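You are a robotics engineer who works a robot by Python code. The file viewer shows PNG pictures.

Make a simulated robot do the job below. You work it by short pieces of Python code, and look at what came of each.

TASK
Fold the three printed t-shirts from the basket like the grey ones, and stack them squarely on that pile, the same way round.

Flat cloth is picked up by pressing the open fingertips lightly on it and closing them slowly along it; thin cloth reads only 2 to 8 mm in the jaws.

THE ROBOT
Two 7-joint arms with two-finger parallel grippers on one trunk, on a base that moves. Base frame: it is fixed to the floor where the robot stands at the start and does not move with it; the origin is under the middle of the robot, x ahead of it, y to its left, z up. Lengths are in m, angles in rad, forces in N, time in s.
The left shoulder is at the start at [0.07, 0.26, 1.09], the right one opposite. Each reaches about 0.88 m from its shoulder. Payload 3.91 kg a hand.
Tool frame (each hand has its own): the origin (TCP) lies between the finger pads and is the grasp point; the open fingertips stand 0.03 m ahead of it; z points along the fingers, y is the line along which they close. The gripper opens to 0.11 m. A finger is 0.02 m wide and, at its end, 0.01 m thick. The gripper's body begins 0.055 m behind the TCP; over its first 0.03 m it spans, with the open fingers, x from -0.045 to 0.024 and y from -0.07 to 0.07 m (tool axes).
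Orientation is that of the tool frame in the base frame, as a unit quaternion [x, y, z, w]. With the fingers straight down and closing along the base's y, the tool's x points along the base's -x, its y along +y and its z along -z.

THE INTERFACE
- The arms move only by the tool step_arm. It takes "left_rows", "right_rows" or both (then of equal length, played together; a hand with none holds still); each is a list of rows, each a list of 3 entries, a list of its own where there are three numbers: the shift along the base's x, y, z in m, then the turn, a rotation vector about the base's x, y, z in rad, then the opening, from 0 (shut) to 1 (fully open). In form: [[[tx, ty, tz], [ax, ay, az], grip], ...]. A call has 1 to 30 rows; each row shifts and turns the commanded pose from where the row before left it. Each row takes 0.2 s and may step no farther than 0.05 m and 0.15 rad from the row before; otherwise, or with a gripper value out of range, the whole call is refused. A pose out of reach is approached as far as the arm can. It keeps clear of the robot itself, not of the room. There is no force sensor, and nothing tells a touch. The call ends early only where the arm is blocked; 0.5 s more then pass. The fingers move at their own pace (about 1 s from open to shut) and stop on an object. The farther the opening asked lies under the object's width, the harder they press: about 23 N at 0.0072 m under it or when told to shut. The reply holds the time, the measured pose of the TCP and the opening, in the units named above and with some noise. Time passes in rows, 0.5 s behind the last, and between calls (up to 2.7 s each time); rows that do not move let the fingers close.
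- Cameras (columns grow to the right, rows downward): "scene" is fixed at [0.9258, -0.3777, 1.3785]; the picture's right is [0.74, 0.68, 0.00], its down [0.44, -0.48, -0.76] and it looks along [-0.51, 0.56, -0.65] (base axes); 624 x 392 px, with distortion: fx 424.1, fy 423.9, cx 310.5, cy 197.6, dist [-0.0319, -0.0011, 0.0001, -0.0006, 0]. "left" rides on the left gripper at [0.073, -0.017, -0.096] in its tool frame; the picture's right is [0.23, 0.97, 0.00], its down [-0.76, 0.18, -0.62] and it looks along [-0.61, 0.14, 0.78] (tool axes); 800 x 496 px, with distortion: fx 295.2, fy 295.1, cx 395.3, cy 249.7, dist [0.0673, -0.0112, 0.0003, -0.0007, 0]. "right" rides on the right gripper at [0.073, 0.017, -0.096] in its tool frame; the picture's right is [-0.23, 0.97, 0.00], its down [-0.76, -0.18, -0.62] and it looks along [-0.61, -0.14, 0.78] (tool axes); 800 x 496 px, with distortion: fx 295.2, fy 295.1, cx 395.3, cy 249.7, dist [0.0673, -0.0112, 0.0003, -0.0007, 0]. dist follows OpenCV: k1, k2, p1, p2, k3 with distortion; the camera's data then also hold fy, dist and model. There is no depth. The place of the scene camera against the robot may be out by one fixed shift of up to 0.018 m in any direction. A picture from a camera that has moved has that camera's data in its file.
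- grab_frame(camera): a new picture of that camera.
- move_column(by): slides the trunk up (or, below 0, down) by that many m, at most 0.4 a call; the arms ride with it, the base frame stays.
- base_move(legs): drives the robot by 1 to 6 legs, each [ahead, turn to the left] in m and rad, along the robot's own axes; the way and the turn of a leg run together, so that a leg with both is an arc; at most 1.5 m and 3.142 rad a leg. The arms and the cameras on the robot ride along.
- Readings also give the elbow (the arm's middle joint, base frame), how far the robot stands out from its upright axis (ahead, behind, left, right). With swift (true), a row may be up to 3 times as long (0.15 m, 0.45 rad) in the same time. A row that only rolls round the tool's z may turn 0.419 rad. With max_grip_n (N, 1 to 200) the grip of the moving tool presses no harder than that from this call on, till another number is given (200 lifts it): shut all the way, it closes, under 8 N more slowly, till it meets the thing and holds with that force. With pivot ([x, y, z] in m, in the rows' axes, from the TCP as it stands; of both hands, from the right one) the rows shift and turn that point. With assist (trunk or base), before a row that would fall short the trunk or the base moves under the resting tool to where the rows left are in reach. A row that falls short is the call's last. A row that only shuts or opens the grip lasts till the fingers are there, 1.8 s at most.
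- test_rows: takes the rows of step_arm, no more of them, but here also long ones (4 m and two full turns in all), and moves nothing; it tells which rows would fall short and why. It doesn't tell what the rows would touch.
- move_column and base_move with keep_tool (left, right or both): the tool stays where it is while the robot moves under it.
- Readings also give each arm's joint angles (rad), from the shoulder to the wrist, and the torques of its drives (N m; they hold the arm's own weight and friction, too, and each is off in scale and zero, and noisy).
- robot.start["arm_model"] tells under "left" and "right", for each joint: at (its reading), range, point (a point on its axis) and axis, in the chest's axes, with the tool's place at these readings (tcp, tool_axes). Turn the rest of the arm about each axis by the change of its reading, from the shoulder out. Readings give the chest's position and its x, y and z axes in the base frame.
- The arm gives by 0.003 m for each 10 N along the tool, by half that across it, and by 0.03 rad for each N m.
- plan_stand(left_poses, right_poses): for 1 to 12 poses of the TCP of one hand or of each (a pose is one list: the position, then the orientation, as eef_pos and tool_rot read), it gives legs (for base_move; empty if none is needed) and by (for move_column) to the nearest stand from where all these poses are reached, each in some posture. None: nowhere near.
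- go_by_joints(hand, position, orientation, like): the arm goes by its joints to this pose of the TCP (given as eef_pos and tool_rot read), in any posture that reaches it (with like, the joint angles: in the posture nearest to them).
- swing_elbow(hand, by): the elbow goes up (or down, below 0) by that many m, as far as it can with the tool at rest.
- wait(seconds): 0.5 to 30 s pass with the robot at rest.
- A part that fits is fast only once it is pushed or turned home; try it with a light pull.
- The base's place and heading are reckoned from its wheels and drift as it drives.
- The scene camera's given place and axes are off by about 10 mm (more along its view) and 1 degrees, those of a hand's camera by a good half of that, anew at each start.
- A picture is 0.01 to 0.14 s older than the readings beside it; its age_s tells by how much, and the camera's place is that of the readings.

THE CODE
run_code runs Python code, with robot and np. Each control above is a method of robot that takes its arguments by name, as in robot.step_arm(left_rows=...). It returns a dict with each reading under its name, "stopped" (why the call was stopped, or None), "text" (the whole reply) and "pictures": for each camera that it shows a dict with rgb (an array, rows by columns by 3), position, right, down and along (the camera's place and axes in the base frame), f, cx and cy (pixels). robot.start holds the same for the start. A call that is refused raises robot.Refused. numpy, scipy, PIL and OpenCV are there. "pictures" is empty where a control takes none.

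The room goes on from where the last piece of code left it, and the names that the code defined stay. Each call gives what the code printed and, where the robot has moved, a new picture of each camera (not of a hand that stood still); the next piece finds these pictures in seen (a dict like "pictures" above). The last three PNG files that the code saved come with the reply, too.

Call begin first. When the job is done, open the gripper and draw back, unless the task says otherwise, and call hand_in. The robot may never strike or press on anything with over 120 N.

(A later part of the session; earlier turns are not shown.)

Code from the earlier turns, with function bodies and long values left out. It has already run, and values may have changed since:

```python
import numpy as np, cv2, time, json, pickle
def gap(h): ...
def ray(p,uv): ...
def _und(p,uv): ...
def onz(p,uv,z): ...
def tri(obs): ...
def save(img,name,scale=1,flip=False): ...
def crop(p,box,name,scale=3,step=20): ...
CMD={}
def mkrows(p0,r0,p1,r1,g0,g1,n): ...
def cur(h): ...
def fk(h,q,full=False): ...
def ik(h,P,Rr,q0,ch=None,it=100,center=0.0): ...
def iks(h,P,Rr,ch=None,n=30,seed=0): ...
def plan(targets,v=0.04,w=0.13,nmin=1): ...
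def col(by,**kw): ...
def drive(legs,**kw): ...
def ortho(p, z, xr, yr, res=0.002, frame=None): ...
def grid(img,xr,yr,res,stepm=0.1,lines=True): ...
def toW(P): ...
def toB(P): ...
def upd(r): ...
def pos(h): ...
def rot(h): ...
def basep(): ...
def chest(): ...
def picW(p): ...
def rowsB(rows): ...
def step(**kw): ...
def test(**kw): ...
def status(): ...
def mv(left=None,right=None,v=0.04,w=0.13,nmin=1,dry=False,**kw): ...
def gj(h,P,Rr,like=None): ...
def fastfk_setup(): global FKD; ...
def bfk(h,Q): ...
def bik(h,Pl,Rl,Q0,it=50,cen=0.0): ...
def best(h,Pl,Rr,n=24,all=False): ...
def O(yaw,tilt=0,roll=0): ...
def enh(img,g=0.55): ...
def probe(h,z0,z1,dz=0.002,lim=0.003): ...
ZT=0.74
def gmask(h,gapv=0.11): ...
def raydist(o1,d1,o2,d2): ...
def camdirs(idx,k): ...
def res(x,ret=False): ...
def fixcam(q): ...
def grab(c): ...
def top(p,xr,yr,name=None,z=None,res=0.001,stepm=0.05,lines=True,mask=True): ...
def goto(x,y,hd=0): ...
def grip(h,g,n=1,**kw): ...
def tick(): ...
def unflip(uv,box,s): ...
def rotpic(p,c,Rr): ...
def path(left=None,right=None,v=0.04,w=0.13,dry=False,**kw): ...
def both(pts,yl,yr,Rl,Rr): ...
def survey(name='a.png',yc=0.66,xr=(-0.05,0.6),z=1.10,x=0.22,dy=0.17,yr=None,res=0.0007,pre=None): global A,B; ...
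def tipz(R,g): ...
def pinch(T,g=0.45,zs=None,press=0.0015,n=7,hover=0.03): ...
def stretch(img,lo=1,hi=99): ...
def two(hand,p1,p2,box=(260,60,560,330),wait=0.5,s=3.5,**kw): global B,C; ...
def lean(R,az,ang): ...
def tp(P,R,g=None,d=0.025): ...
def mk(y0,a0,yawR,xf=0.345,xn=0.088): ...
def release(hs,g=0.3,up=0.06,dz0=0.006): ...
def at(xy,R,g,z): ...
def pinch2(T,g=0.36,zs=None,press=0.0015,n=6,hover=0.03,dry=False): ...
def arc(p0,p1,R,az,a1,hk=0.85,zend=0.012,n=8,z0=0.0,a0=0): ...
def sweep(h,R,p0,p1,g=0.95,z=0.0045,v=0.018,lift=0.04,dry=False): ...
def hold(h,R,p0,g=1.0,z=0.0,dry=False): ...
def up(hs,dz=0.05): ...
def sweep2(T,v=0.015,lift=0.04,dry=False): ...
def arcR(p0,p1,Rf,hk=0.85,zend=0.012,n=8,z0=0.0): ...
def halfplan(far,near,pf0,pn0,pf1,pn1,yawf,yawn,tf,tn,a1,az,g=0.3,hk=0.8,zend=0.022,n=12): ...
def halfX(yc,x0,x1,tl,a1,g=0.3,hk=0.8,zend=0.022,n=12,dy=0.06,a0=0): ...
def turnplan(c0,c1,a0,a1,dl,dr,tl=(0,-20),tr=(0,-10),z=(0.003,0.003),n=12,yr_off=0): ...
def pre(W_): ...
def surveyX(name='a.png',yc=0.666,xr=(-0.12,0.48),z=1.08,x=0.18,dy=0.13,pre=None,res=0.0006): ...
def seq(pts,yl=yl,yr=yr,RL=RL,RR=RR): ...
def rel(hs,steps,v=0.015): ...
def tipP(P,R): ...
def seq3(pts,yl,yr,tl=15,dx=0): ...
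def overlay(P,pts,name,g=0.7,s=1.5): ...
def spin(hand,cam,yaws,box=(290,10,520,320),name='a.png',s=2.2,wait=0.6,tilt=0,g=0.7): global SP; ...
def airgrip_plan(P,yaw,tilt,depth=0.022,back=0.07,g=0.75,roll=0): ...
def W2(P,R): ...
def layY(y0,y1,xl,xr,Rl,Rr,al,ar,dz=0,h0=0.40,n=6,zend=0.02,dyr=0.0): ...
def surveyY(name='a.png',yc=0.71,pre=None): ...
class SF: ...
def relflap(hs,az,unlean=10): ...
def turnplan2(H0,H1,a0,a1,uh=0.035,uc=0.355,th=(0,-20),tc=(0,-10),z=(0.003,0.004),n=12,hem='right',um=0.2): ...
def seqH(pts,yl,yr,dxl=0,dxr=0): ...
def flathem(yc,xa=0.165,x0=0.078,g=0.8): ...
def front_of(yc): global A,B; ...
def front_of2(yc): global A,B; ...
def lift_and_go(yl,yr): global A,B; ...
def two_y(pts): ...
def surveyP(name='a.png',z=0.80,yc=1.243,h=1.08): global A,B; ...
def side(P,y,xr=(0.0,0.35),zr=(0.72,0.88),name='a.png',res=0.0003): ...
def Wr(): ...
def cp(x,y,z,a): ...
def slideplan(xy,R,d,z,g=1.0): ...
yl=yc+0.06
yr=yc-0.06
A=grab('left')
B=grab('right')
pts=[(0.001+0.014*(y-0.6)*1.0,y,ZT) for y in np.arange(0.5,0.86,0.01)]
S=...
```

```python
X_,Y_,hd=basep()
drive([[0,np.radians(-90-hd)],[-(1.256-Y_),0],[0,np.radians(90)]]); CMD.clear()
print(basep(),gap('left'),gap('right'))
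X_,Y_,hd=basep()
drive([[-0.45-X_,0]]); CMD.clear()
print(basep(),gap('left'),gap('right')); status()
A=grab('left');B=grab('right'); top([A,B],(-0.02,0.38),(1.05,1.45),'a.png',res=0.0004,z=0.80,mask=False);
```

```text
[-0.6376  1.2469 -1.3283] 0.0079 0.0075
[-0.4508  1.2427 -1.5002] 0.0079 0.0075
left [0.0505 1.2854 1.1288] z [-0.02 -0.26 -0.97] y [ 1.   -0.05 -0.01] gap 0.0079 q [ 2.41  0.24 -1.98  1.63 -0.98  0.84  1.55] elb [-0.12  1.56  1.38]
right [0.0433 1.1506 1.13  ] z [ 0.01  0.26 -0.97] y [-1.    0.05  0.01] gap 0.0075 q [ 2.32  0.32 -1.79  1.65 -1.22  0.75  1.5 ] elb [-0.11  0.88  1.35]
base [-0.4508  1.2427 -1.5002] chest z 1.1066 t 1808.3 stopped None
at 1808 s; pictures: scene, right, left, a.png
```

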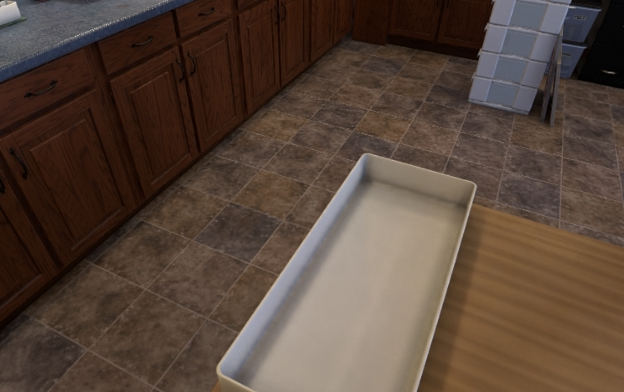

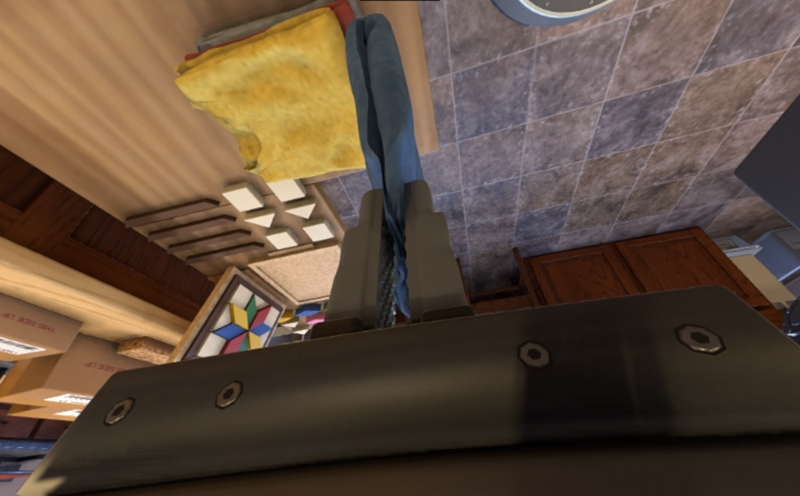

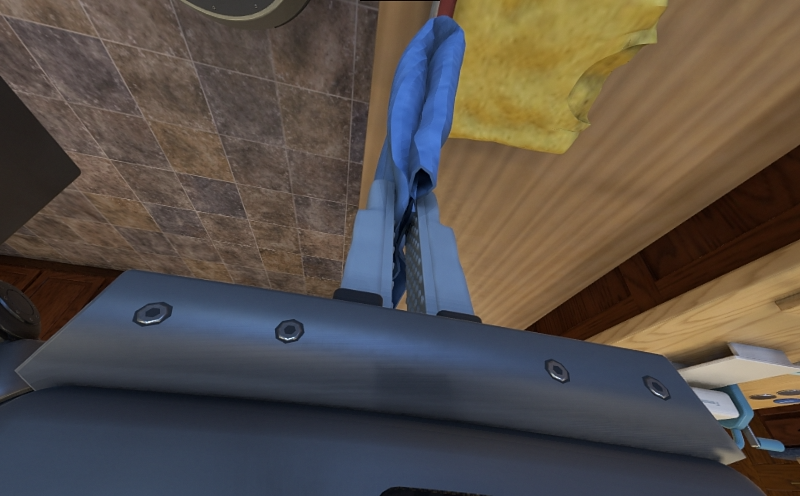

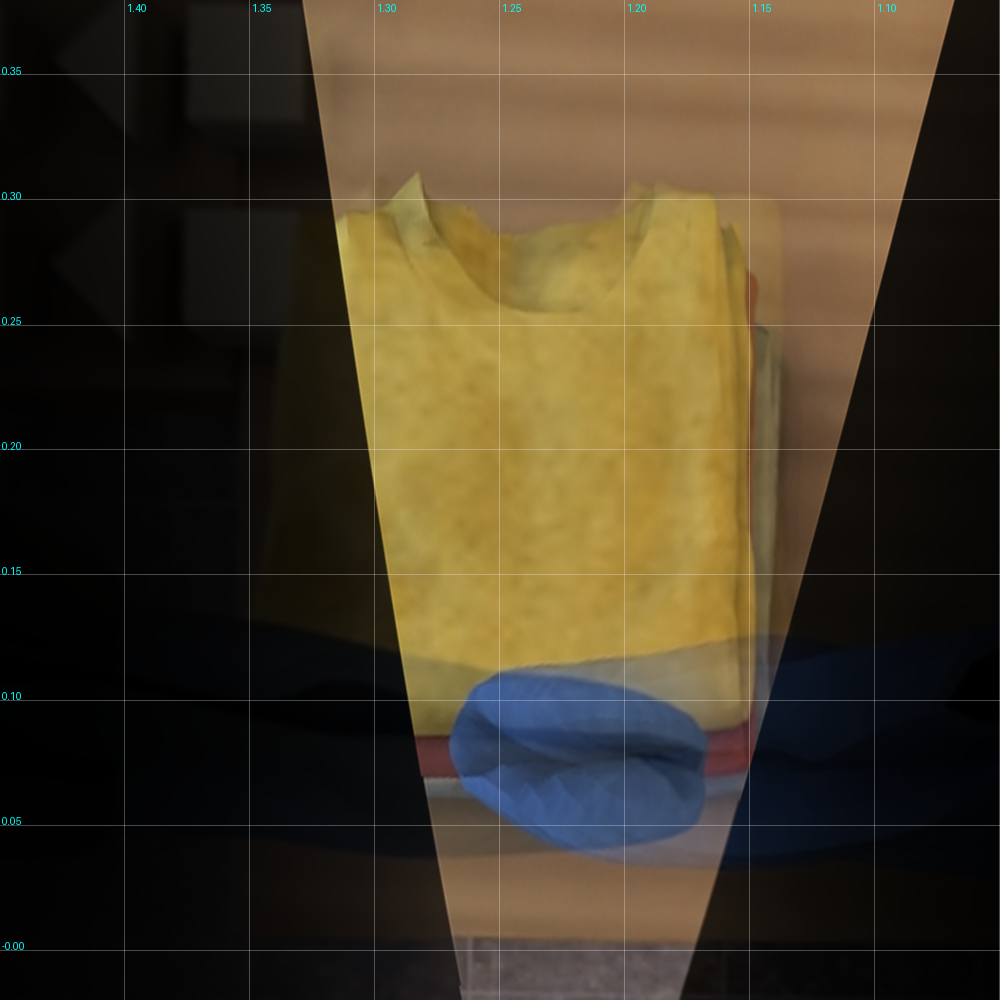

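```python
S=seq3([(-0.01,1.10,0)],1.243+0.06,1.243-0.06)
if path(**S,dry=True): path(**S,v=0.015)
upd(robot.wait(seconds=1.0))
A=grab('left');B=grab('right')
ia=top(A,(-0.02,0.36),(1.10,1.40),None,res=0.0004,z=0.83,mask=False); ib=top(B,(-0.02,0.36),(1.10,1.40),None,res=0.0004,z=0.83,mask=False)
ga=np.array(grid(ia,(-0.02,0.36),(1.10,1.40),0.0004,0.02,True)); gb=np.array(grid(ib,(-0.02,0.36),(1.10,1.40),0.0004,0.02,True))
save(np.hstack([ga,gb]),'a.png')
```

```text
2 rows; every row is in reach
at 1813 s; pictures: scene, right, left, a.png
```

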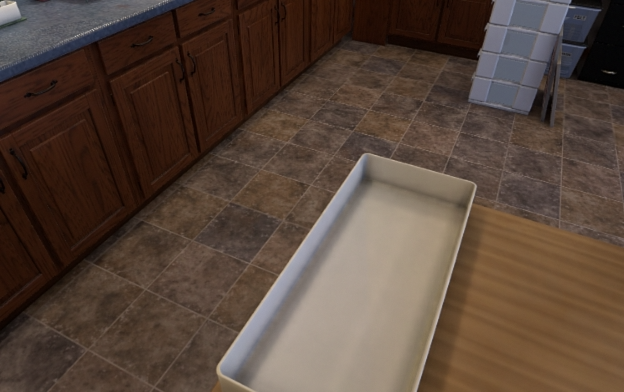

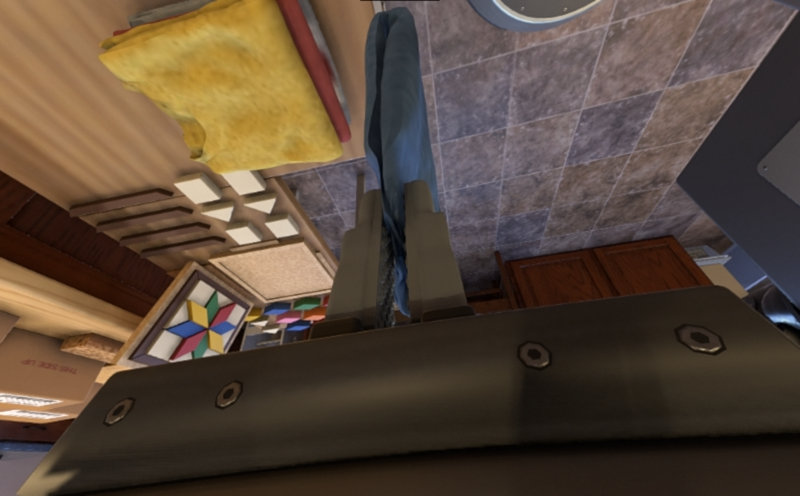

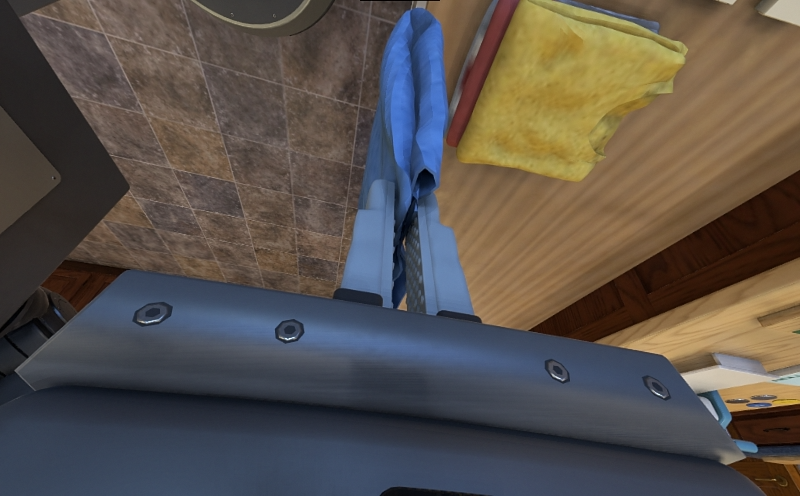

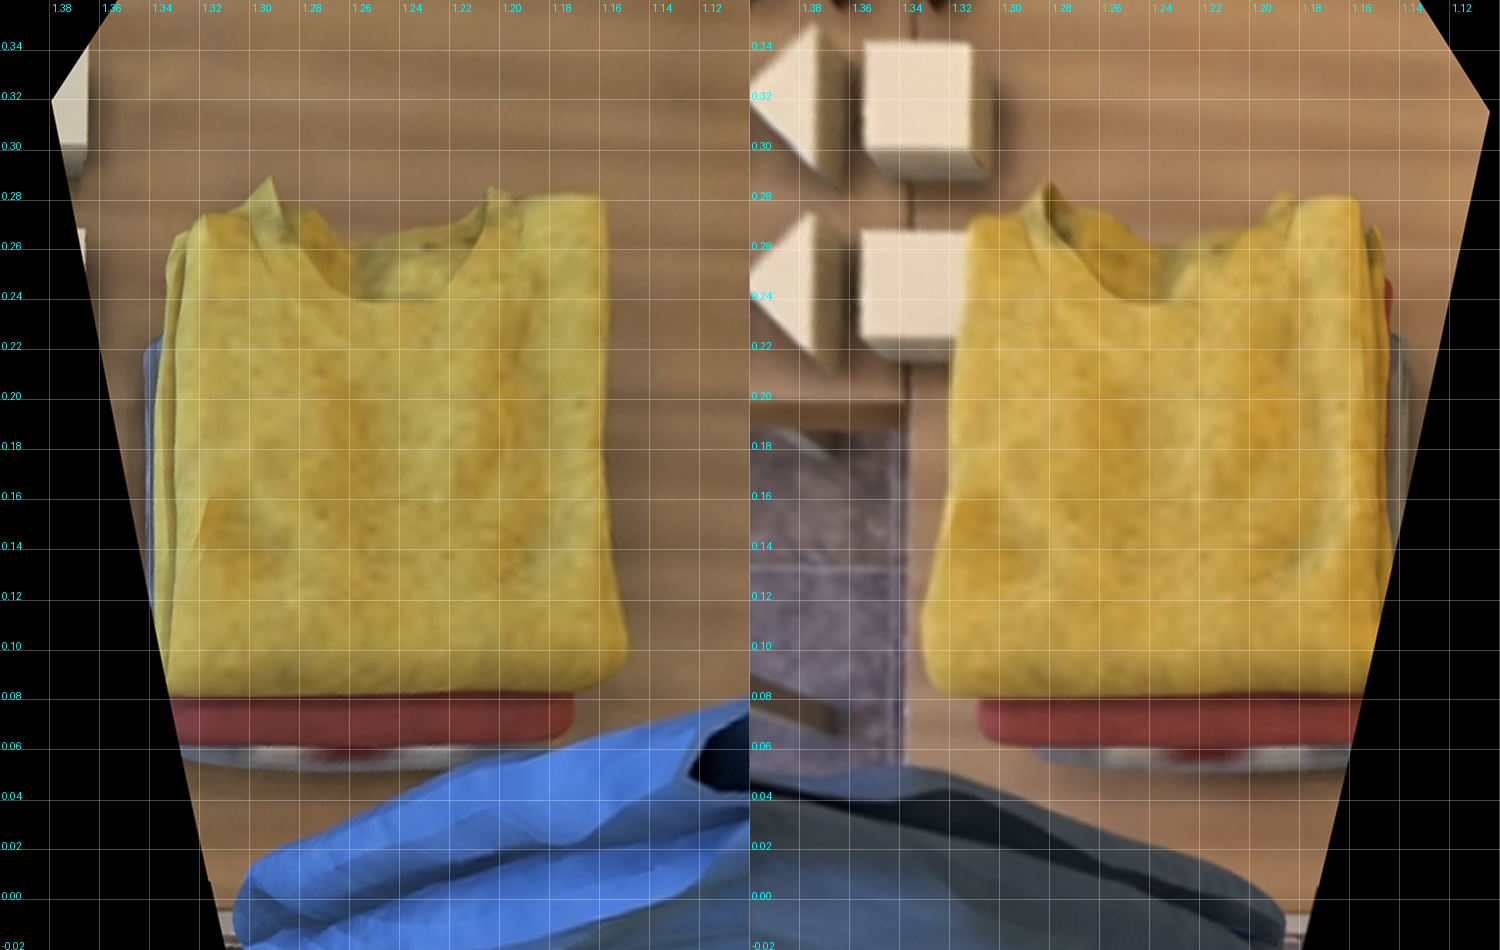

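```python
X_,Y_,hd=basep()
drive([[-0.330-X_,0]]); CMD.clear(); print(basep())
yc=1.239; yl=yc+0.06; yr=yc-0.06
LAY=[(0.070,1.05,-3),(0.074,0.997,-6),(0.106,0.983,-15),(0.149,0.957,-22),(0.186,0.921,-25),(0.210,0.883,-25),(0.218,0.858,-25)]
REL=[(0.223,0.858,-25,.22),(0.223,0.858,-25,.22),(0.255,0.866,-15,.22),(0.287,0.89,-5,.22),(0.28,0.96,0,.22)]
print(path(**seq3(LAY+REL,yl,yr),dry=True))
S=seq3(LAY[:1],yl,yr); path(**S,v=0.015); upd(robot.wait(seconds=1.0))
A=grab('left');B=grab('right'); status()
save(np.hstack([enh(A['rgb'],0.7)[0:340,200:700],enh(B['rgb'],0.7)[0:340,100:600]]),'a.png',1.6)
```

```text
[-0.3343  1.2371 -1.3283]
21 rows; every row is in reach
True
left [0.0702 1.3074 1.0796] z [-0.04 -0.26 -0.96] y [ 1.    0.   -0.05] gap 0.0079 q [ 2.35  0.42 -1.8   2.11 -0.95  0.64  1.93] elb [0.01 1.62 1.35]
right [0.0709 1.1722 1.0803] z [-0.05  0.26 -0.96] y [-1.    0.    0.05] gap 0.0074 q [ 2.21  0.37 -1.6   2.04 -1.14  0.62  1.87] elb [0.02 0.86 1.32]
base [-0.3345  1.2372 -1.3283] chest z 1.1064 t 1817.1 stopped None
at 1818 s; pictures: scene, right, left, a.png
```

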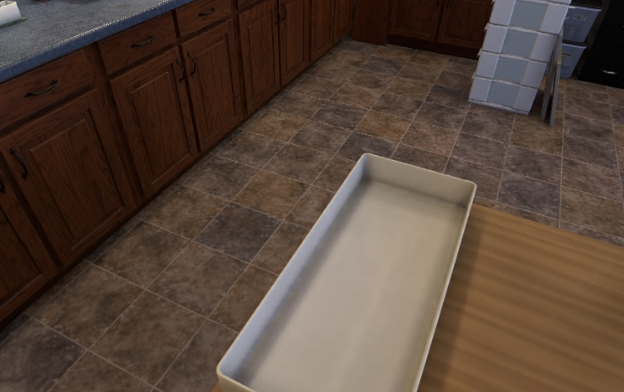

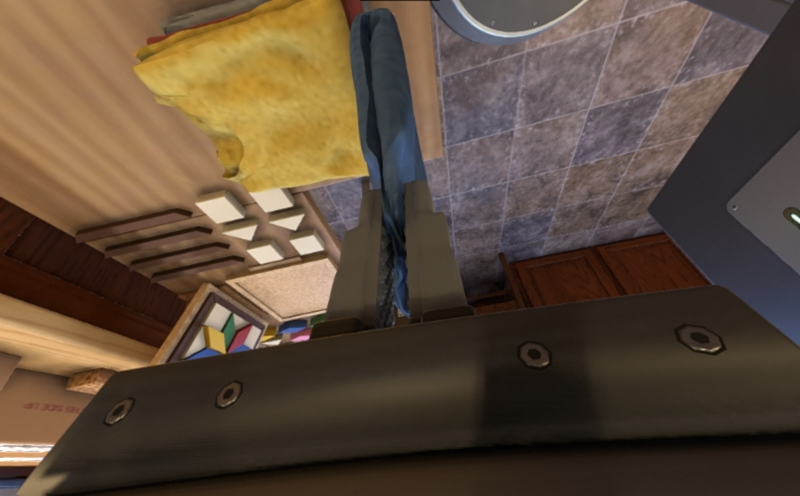

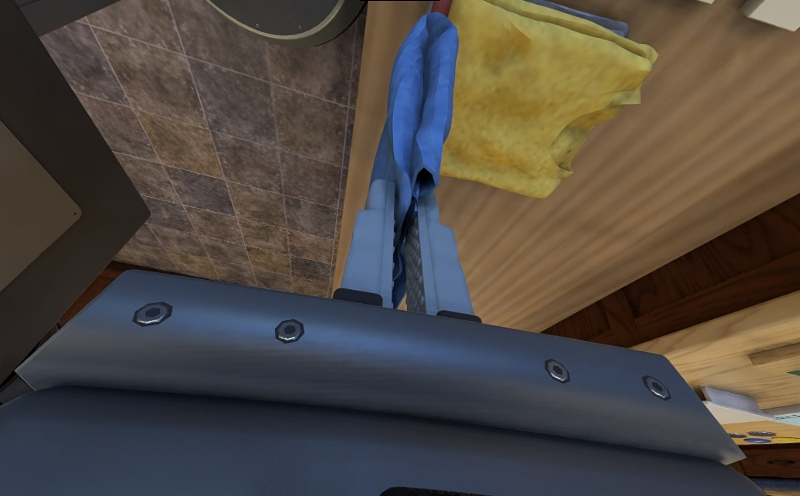

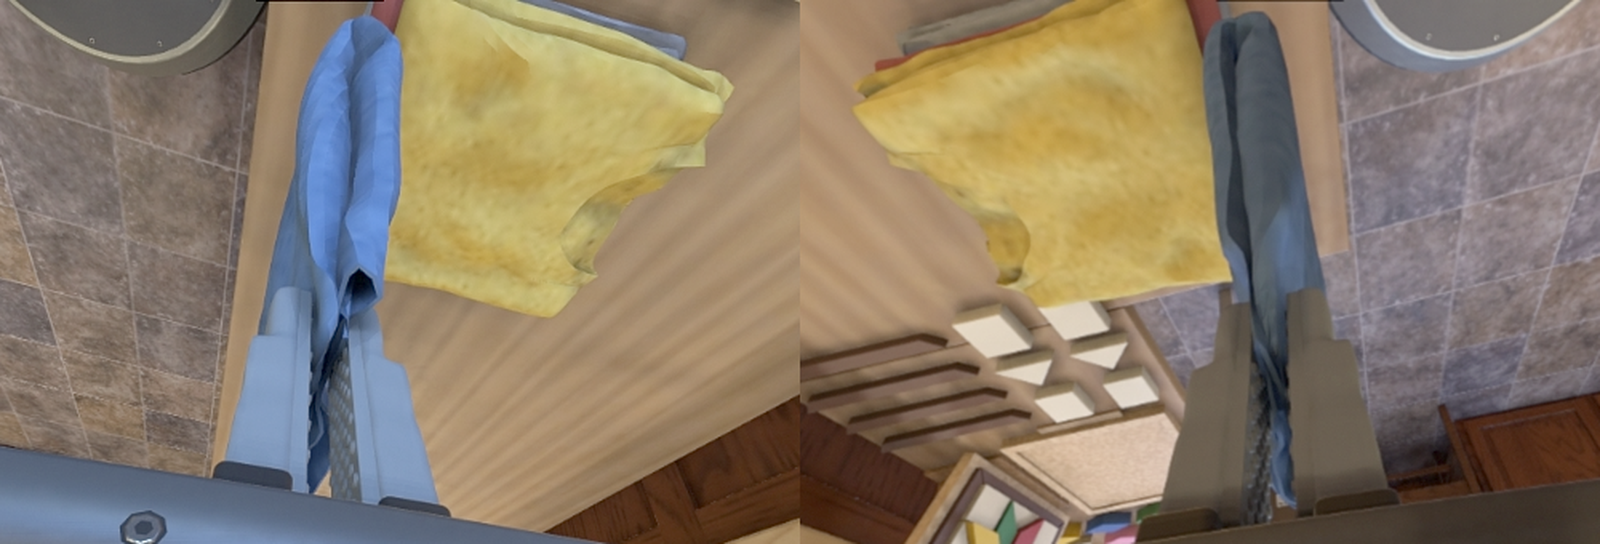

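```python
LAY=[(0.070,1.05,-3),(0.076,1.003,-6),(0.108,0.988,-15),(0.151,0.961,-22),(0.188,0.924,-25),(0.212,0.886,-25),(0.220,0.860,-25)]
ims=[]
for k in (1,2,3,4):
    path(**seq3(LAY[k:k+1],yl,yr),v=0.01)
    A=grab('left');B=grab('right')
    ims.append(np.hstack([enh(A['rgb'],0.7)[0:300,200:700],enh(B['rgb'],0.7)[0:300,100:600]]))
save(np.vstack(ims),'a.png',1.1)
```

```text
at 1826 s; pictures: scene, right, left, a.png
```

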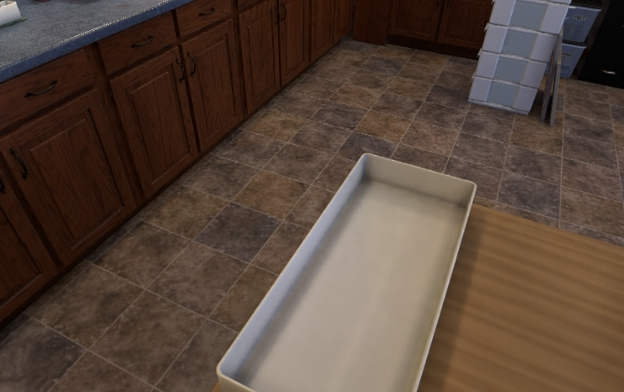

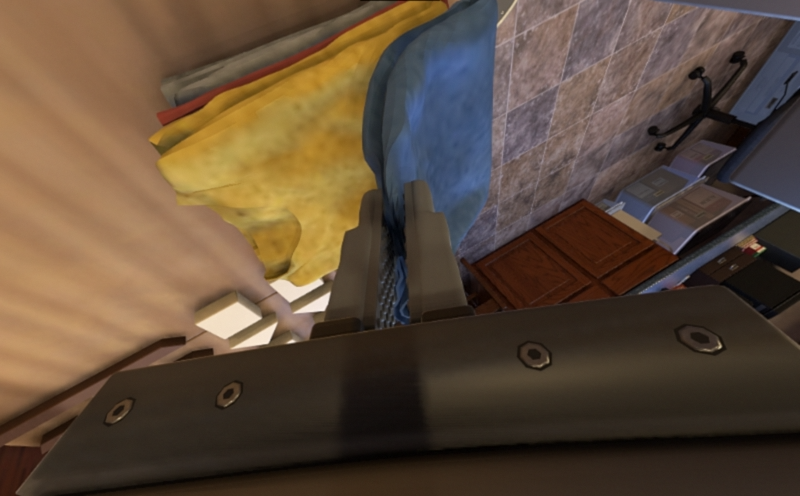

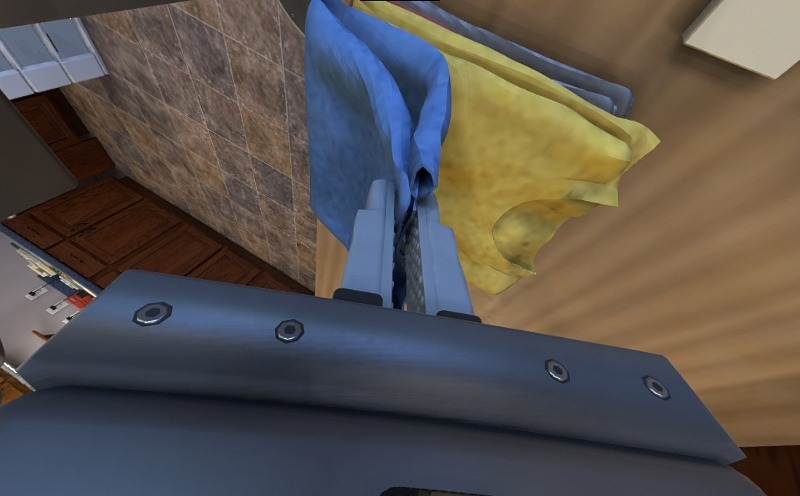

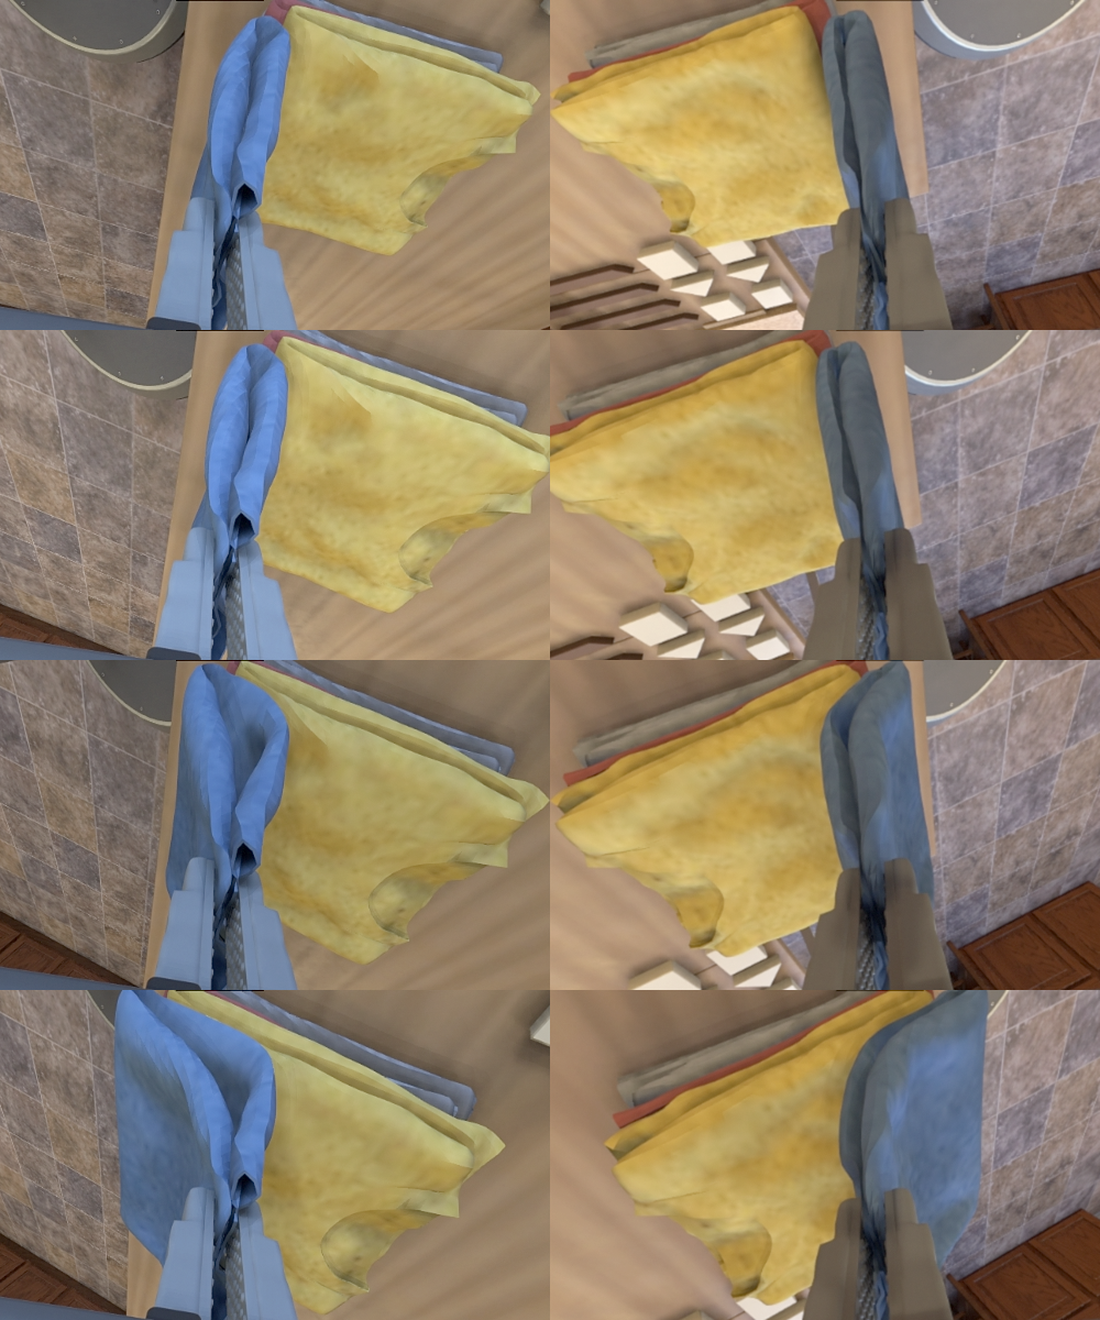

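```python
path(**seq3(LAY[5:],yl,yr),v=0.01)
A=grab('left');B=grab('right'); print(A['position'],B['position'])
xr_=(-0.02,0.36); yr_=(1.10,1.40)
ia=top(A,xr_,yr_,None,res=0.0004,z=0.845,mask=False); ib=top(B,xr_,yr_,None,res=0.0004,z=0.845,mask=False)
save(np.hstack([np.array(grid(i,xr_,yr_,0.0004,0.02,True)) for i in (ia,ib)]),'a.png')
```

```text
[0.2467 1.3988 0.9626] [0.2447 1.0822 0.9573]
at 1828 s; pictures: scene, right, left, a.png
```

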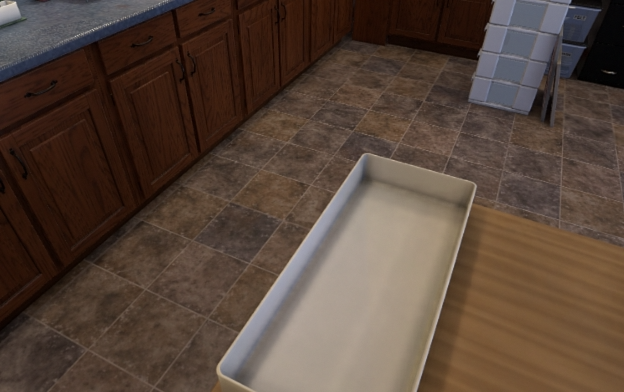

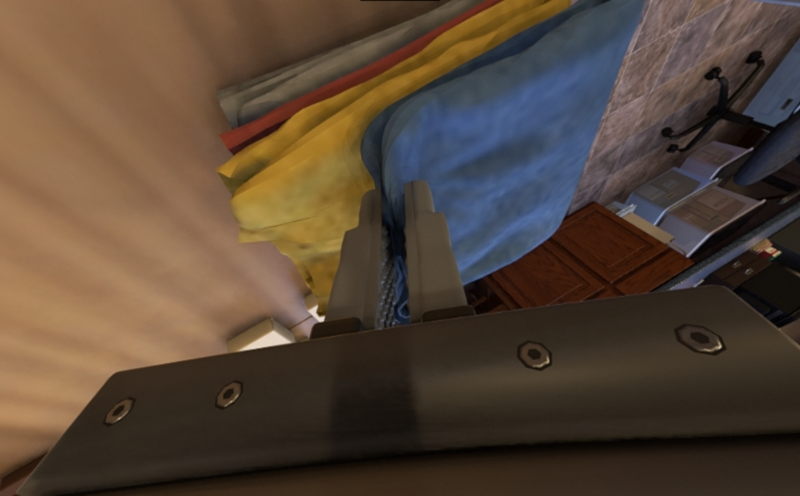

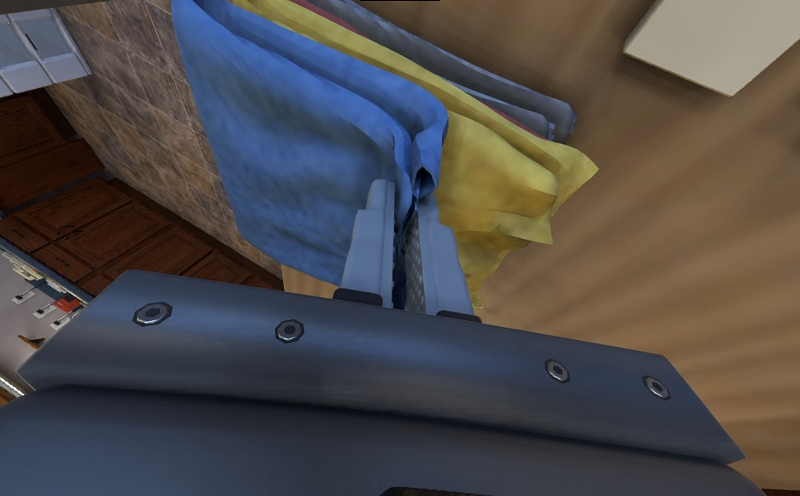

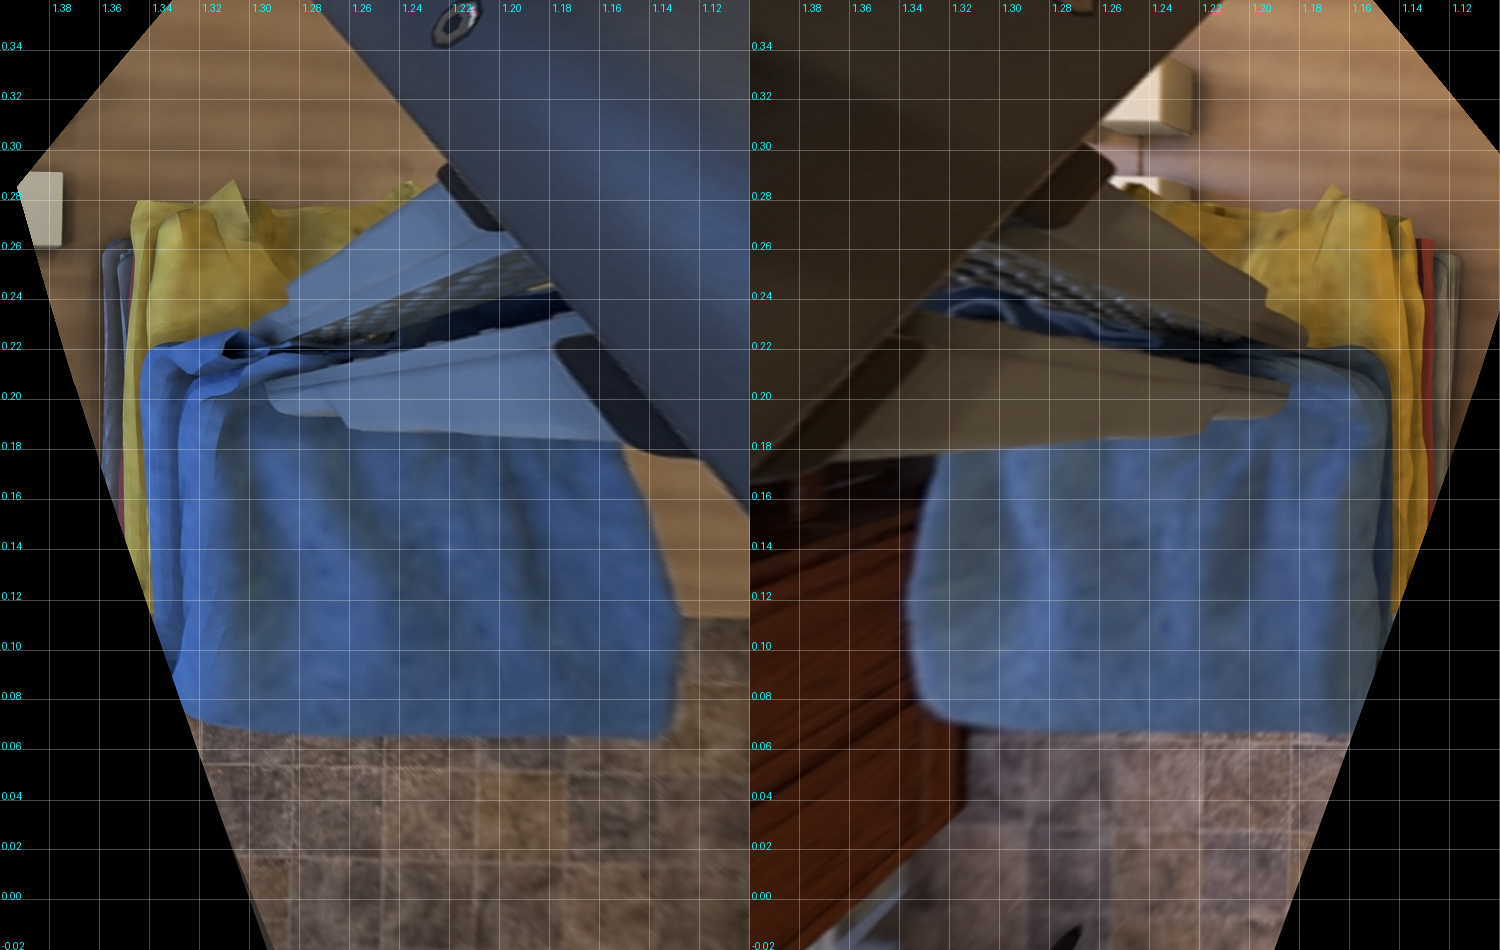

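```python
REL=[(0.225,0.860,-25,.22),(0.225,0.860,-25,.22),(0.253,0.868,-15,.22),(0.283,0.892,-5,.22),(0.276,0.965,0,.22)]
if path(**seq3(REL,yl,yr),dry=True):
    path(**seq3(REL,yl,yr),v=0.01)
    surveyP(z=0.855,yc=1.24,h=1.12)
```

```text
8 rows; every row is in reach
at 1834 s; pictures: scene, right, left, a.png
```

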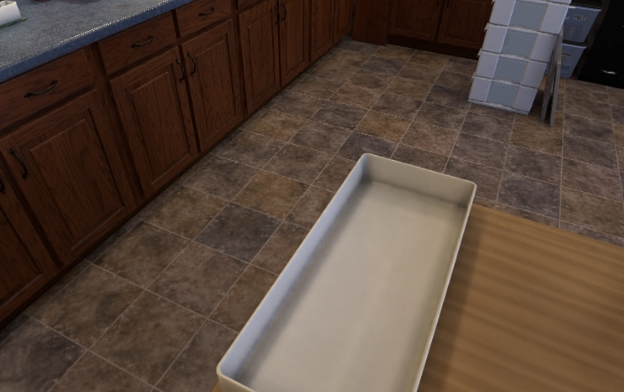

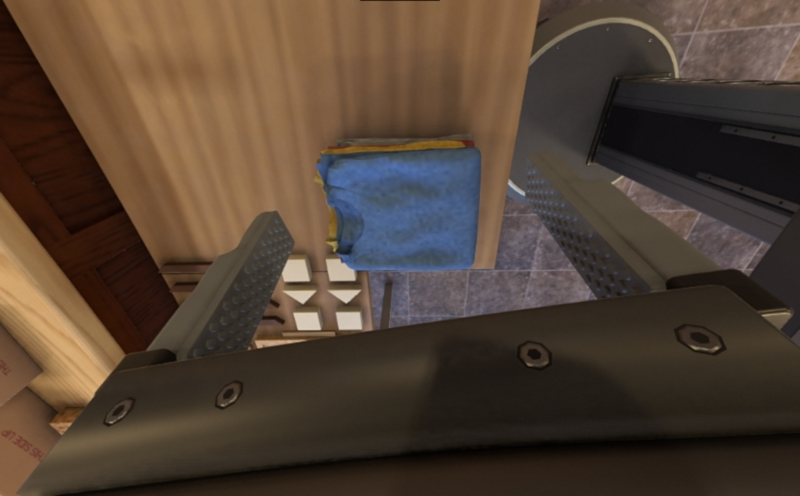

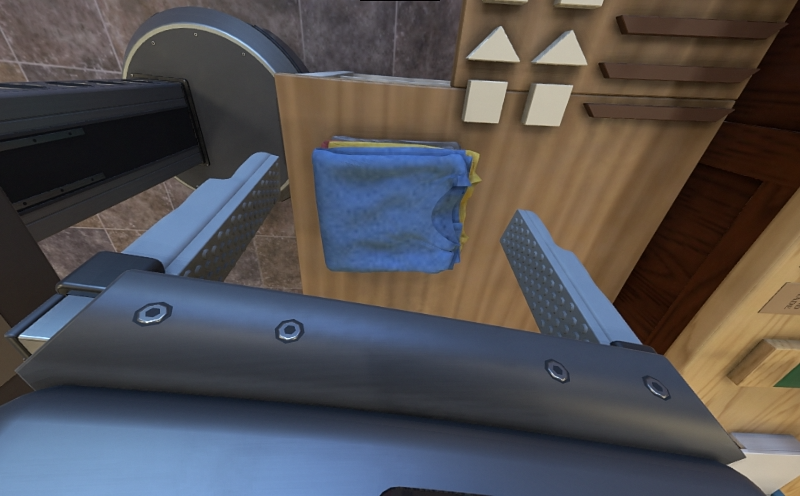

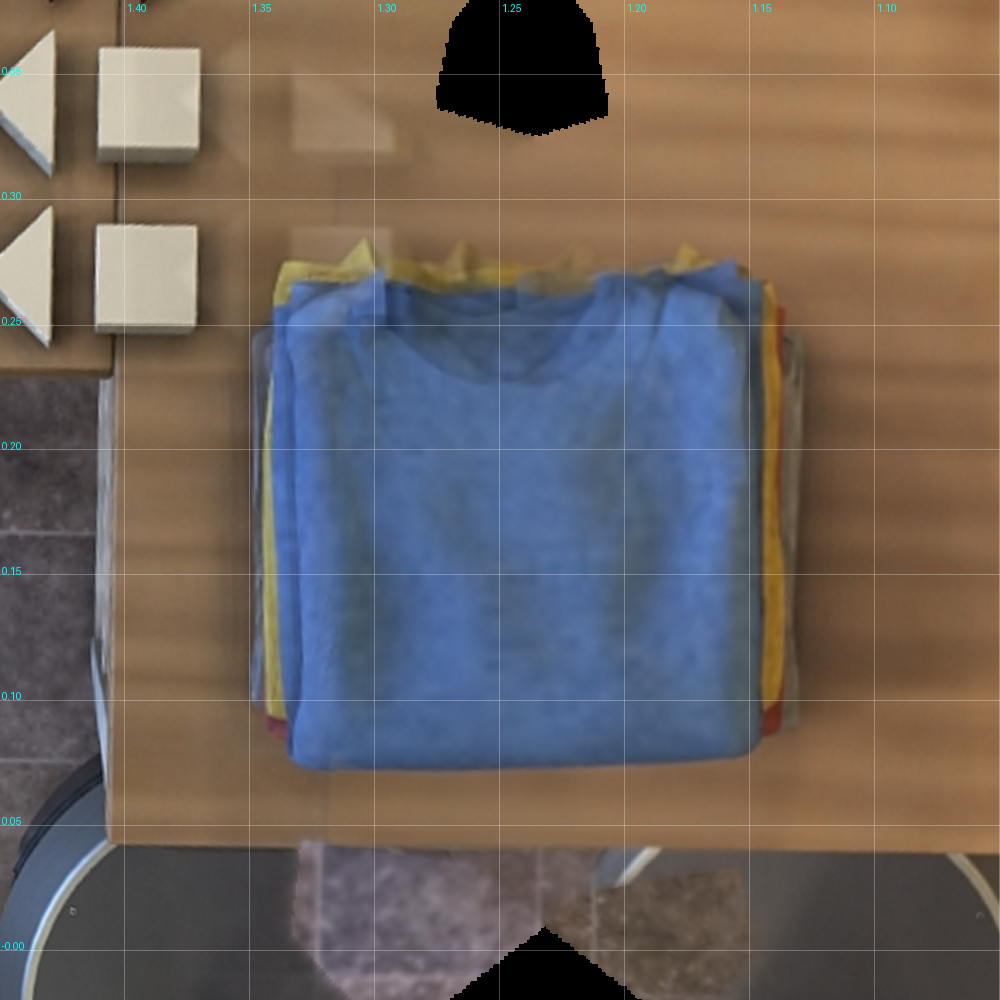

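```python
Wp=[([0.17,1.05,1.02],O(98,20),1.0),([0.17,1.03,0.90],O(98,42),1.0)]
if path(right=Wp,dry=True):
    path(right=Wp,v=0.04,w=0.13)
    B=grab('right'); print(B['position'])
    side(B,1.153,zr=(0.72,0.91),name='a.png')
Wp=[([0.22,1.26,1.0],O(-150,0),1.0),([0.25,1.24,0.97],O(-178,12),1.0)]
if path(left=Wp,dry=True):
    path(left=Wp,v=0.04,w=0.13)
    A=grab('left'); print(A['position'])
    save(enh(A['rgb'],0.7)[0:340,130:670],'b.png',2)
```

```text
8 rows; every row is in reach
[0.1682 0.9178 0.9215]
12 rows; every row is in reach
[0.3365 1.2606 1.0509]
at 1839 s; pictures: scene, right, left, a.png, b.png
```

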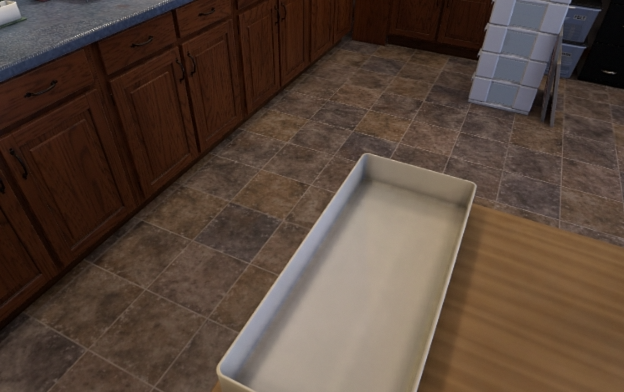

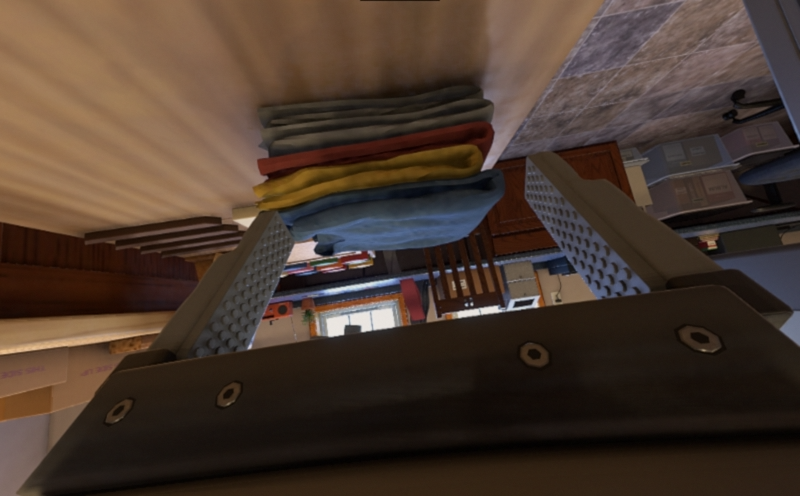

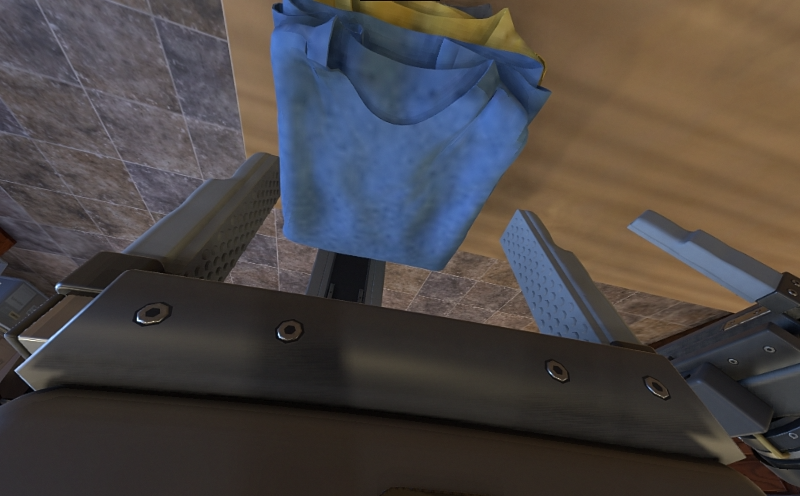

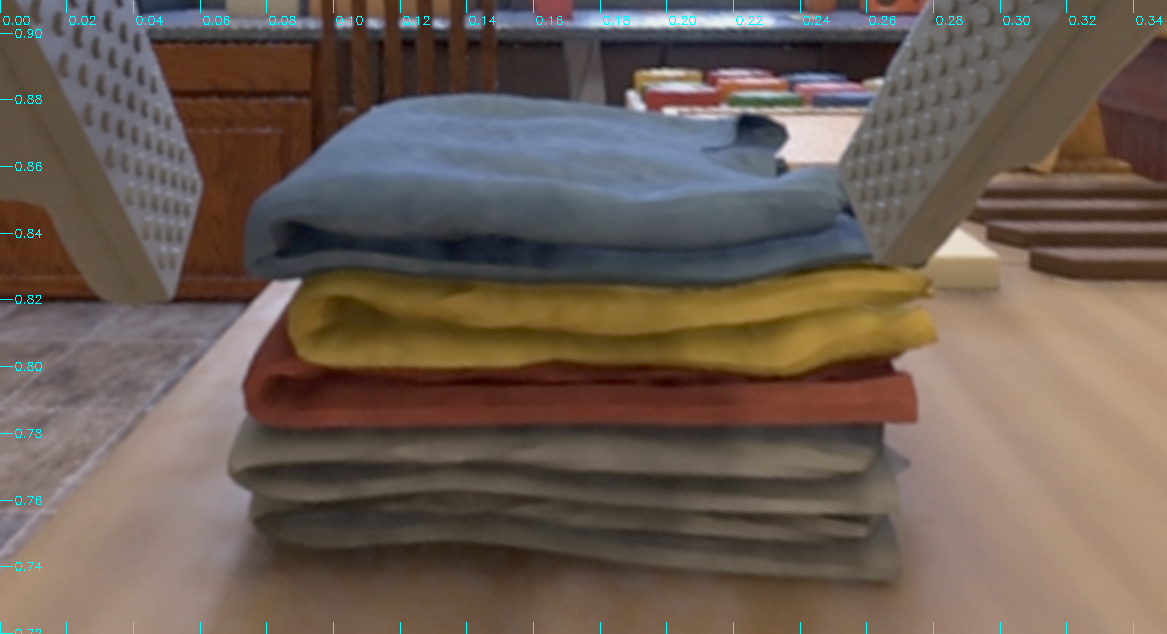

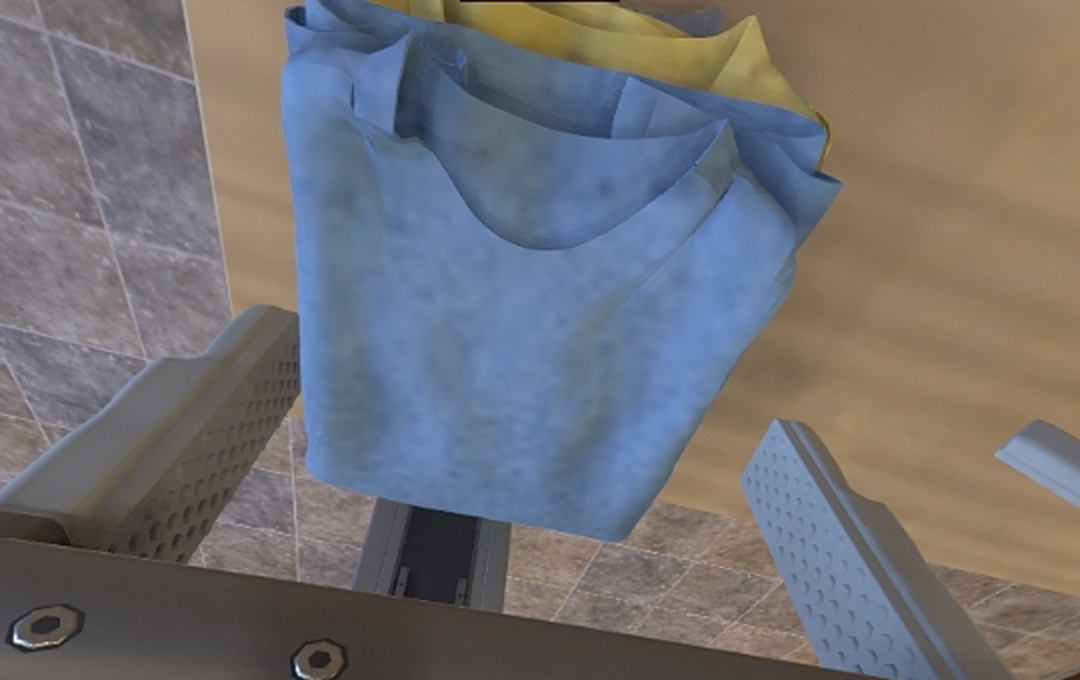

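```python
Wp=[([0.22,1.32,1.0],O(-130,10),1.0),([0.22,1.36,0.93],O(-98,35),1.0)]
if path(left=Wp,dry=True):
    path(left=Wp,v=0.04,w=0.13)
    A2=grab('left'); print(A2['position'])
    save(enh(A2['rgb'],0.7)[0:340,130:670],'b.png',2)
    side(A2,1.325,zr=(0.72,0.91),name='a.png')
```

```text
13 rows; every row is in reach
[0.2163 1.4729 0.9691]
at 1842 s; pictures: scene, left, b.png, a.png
```

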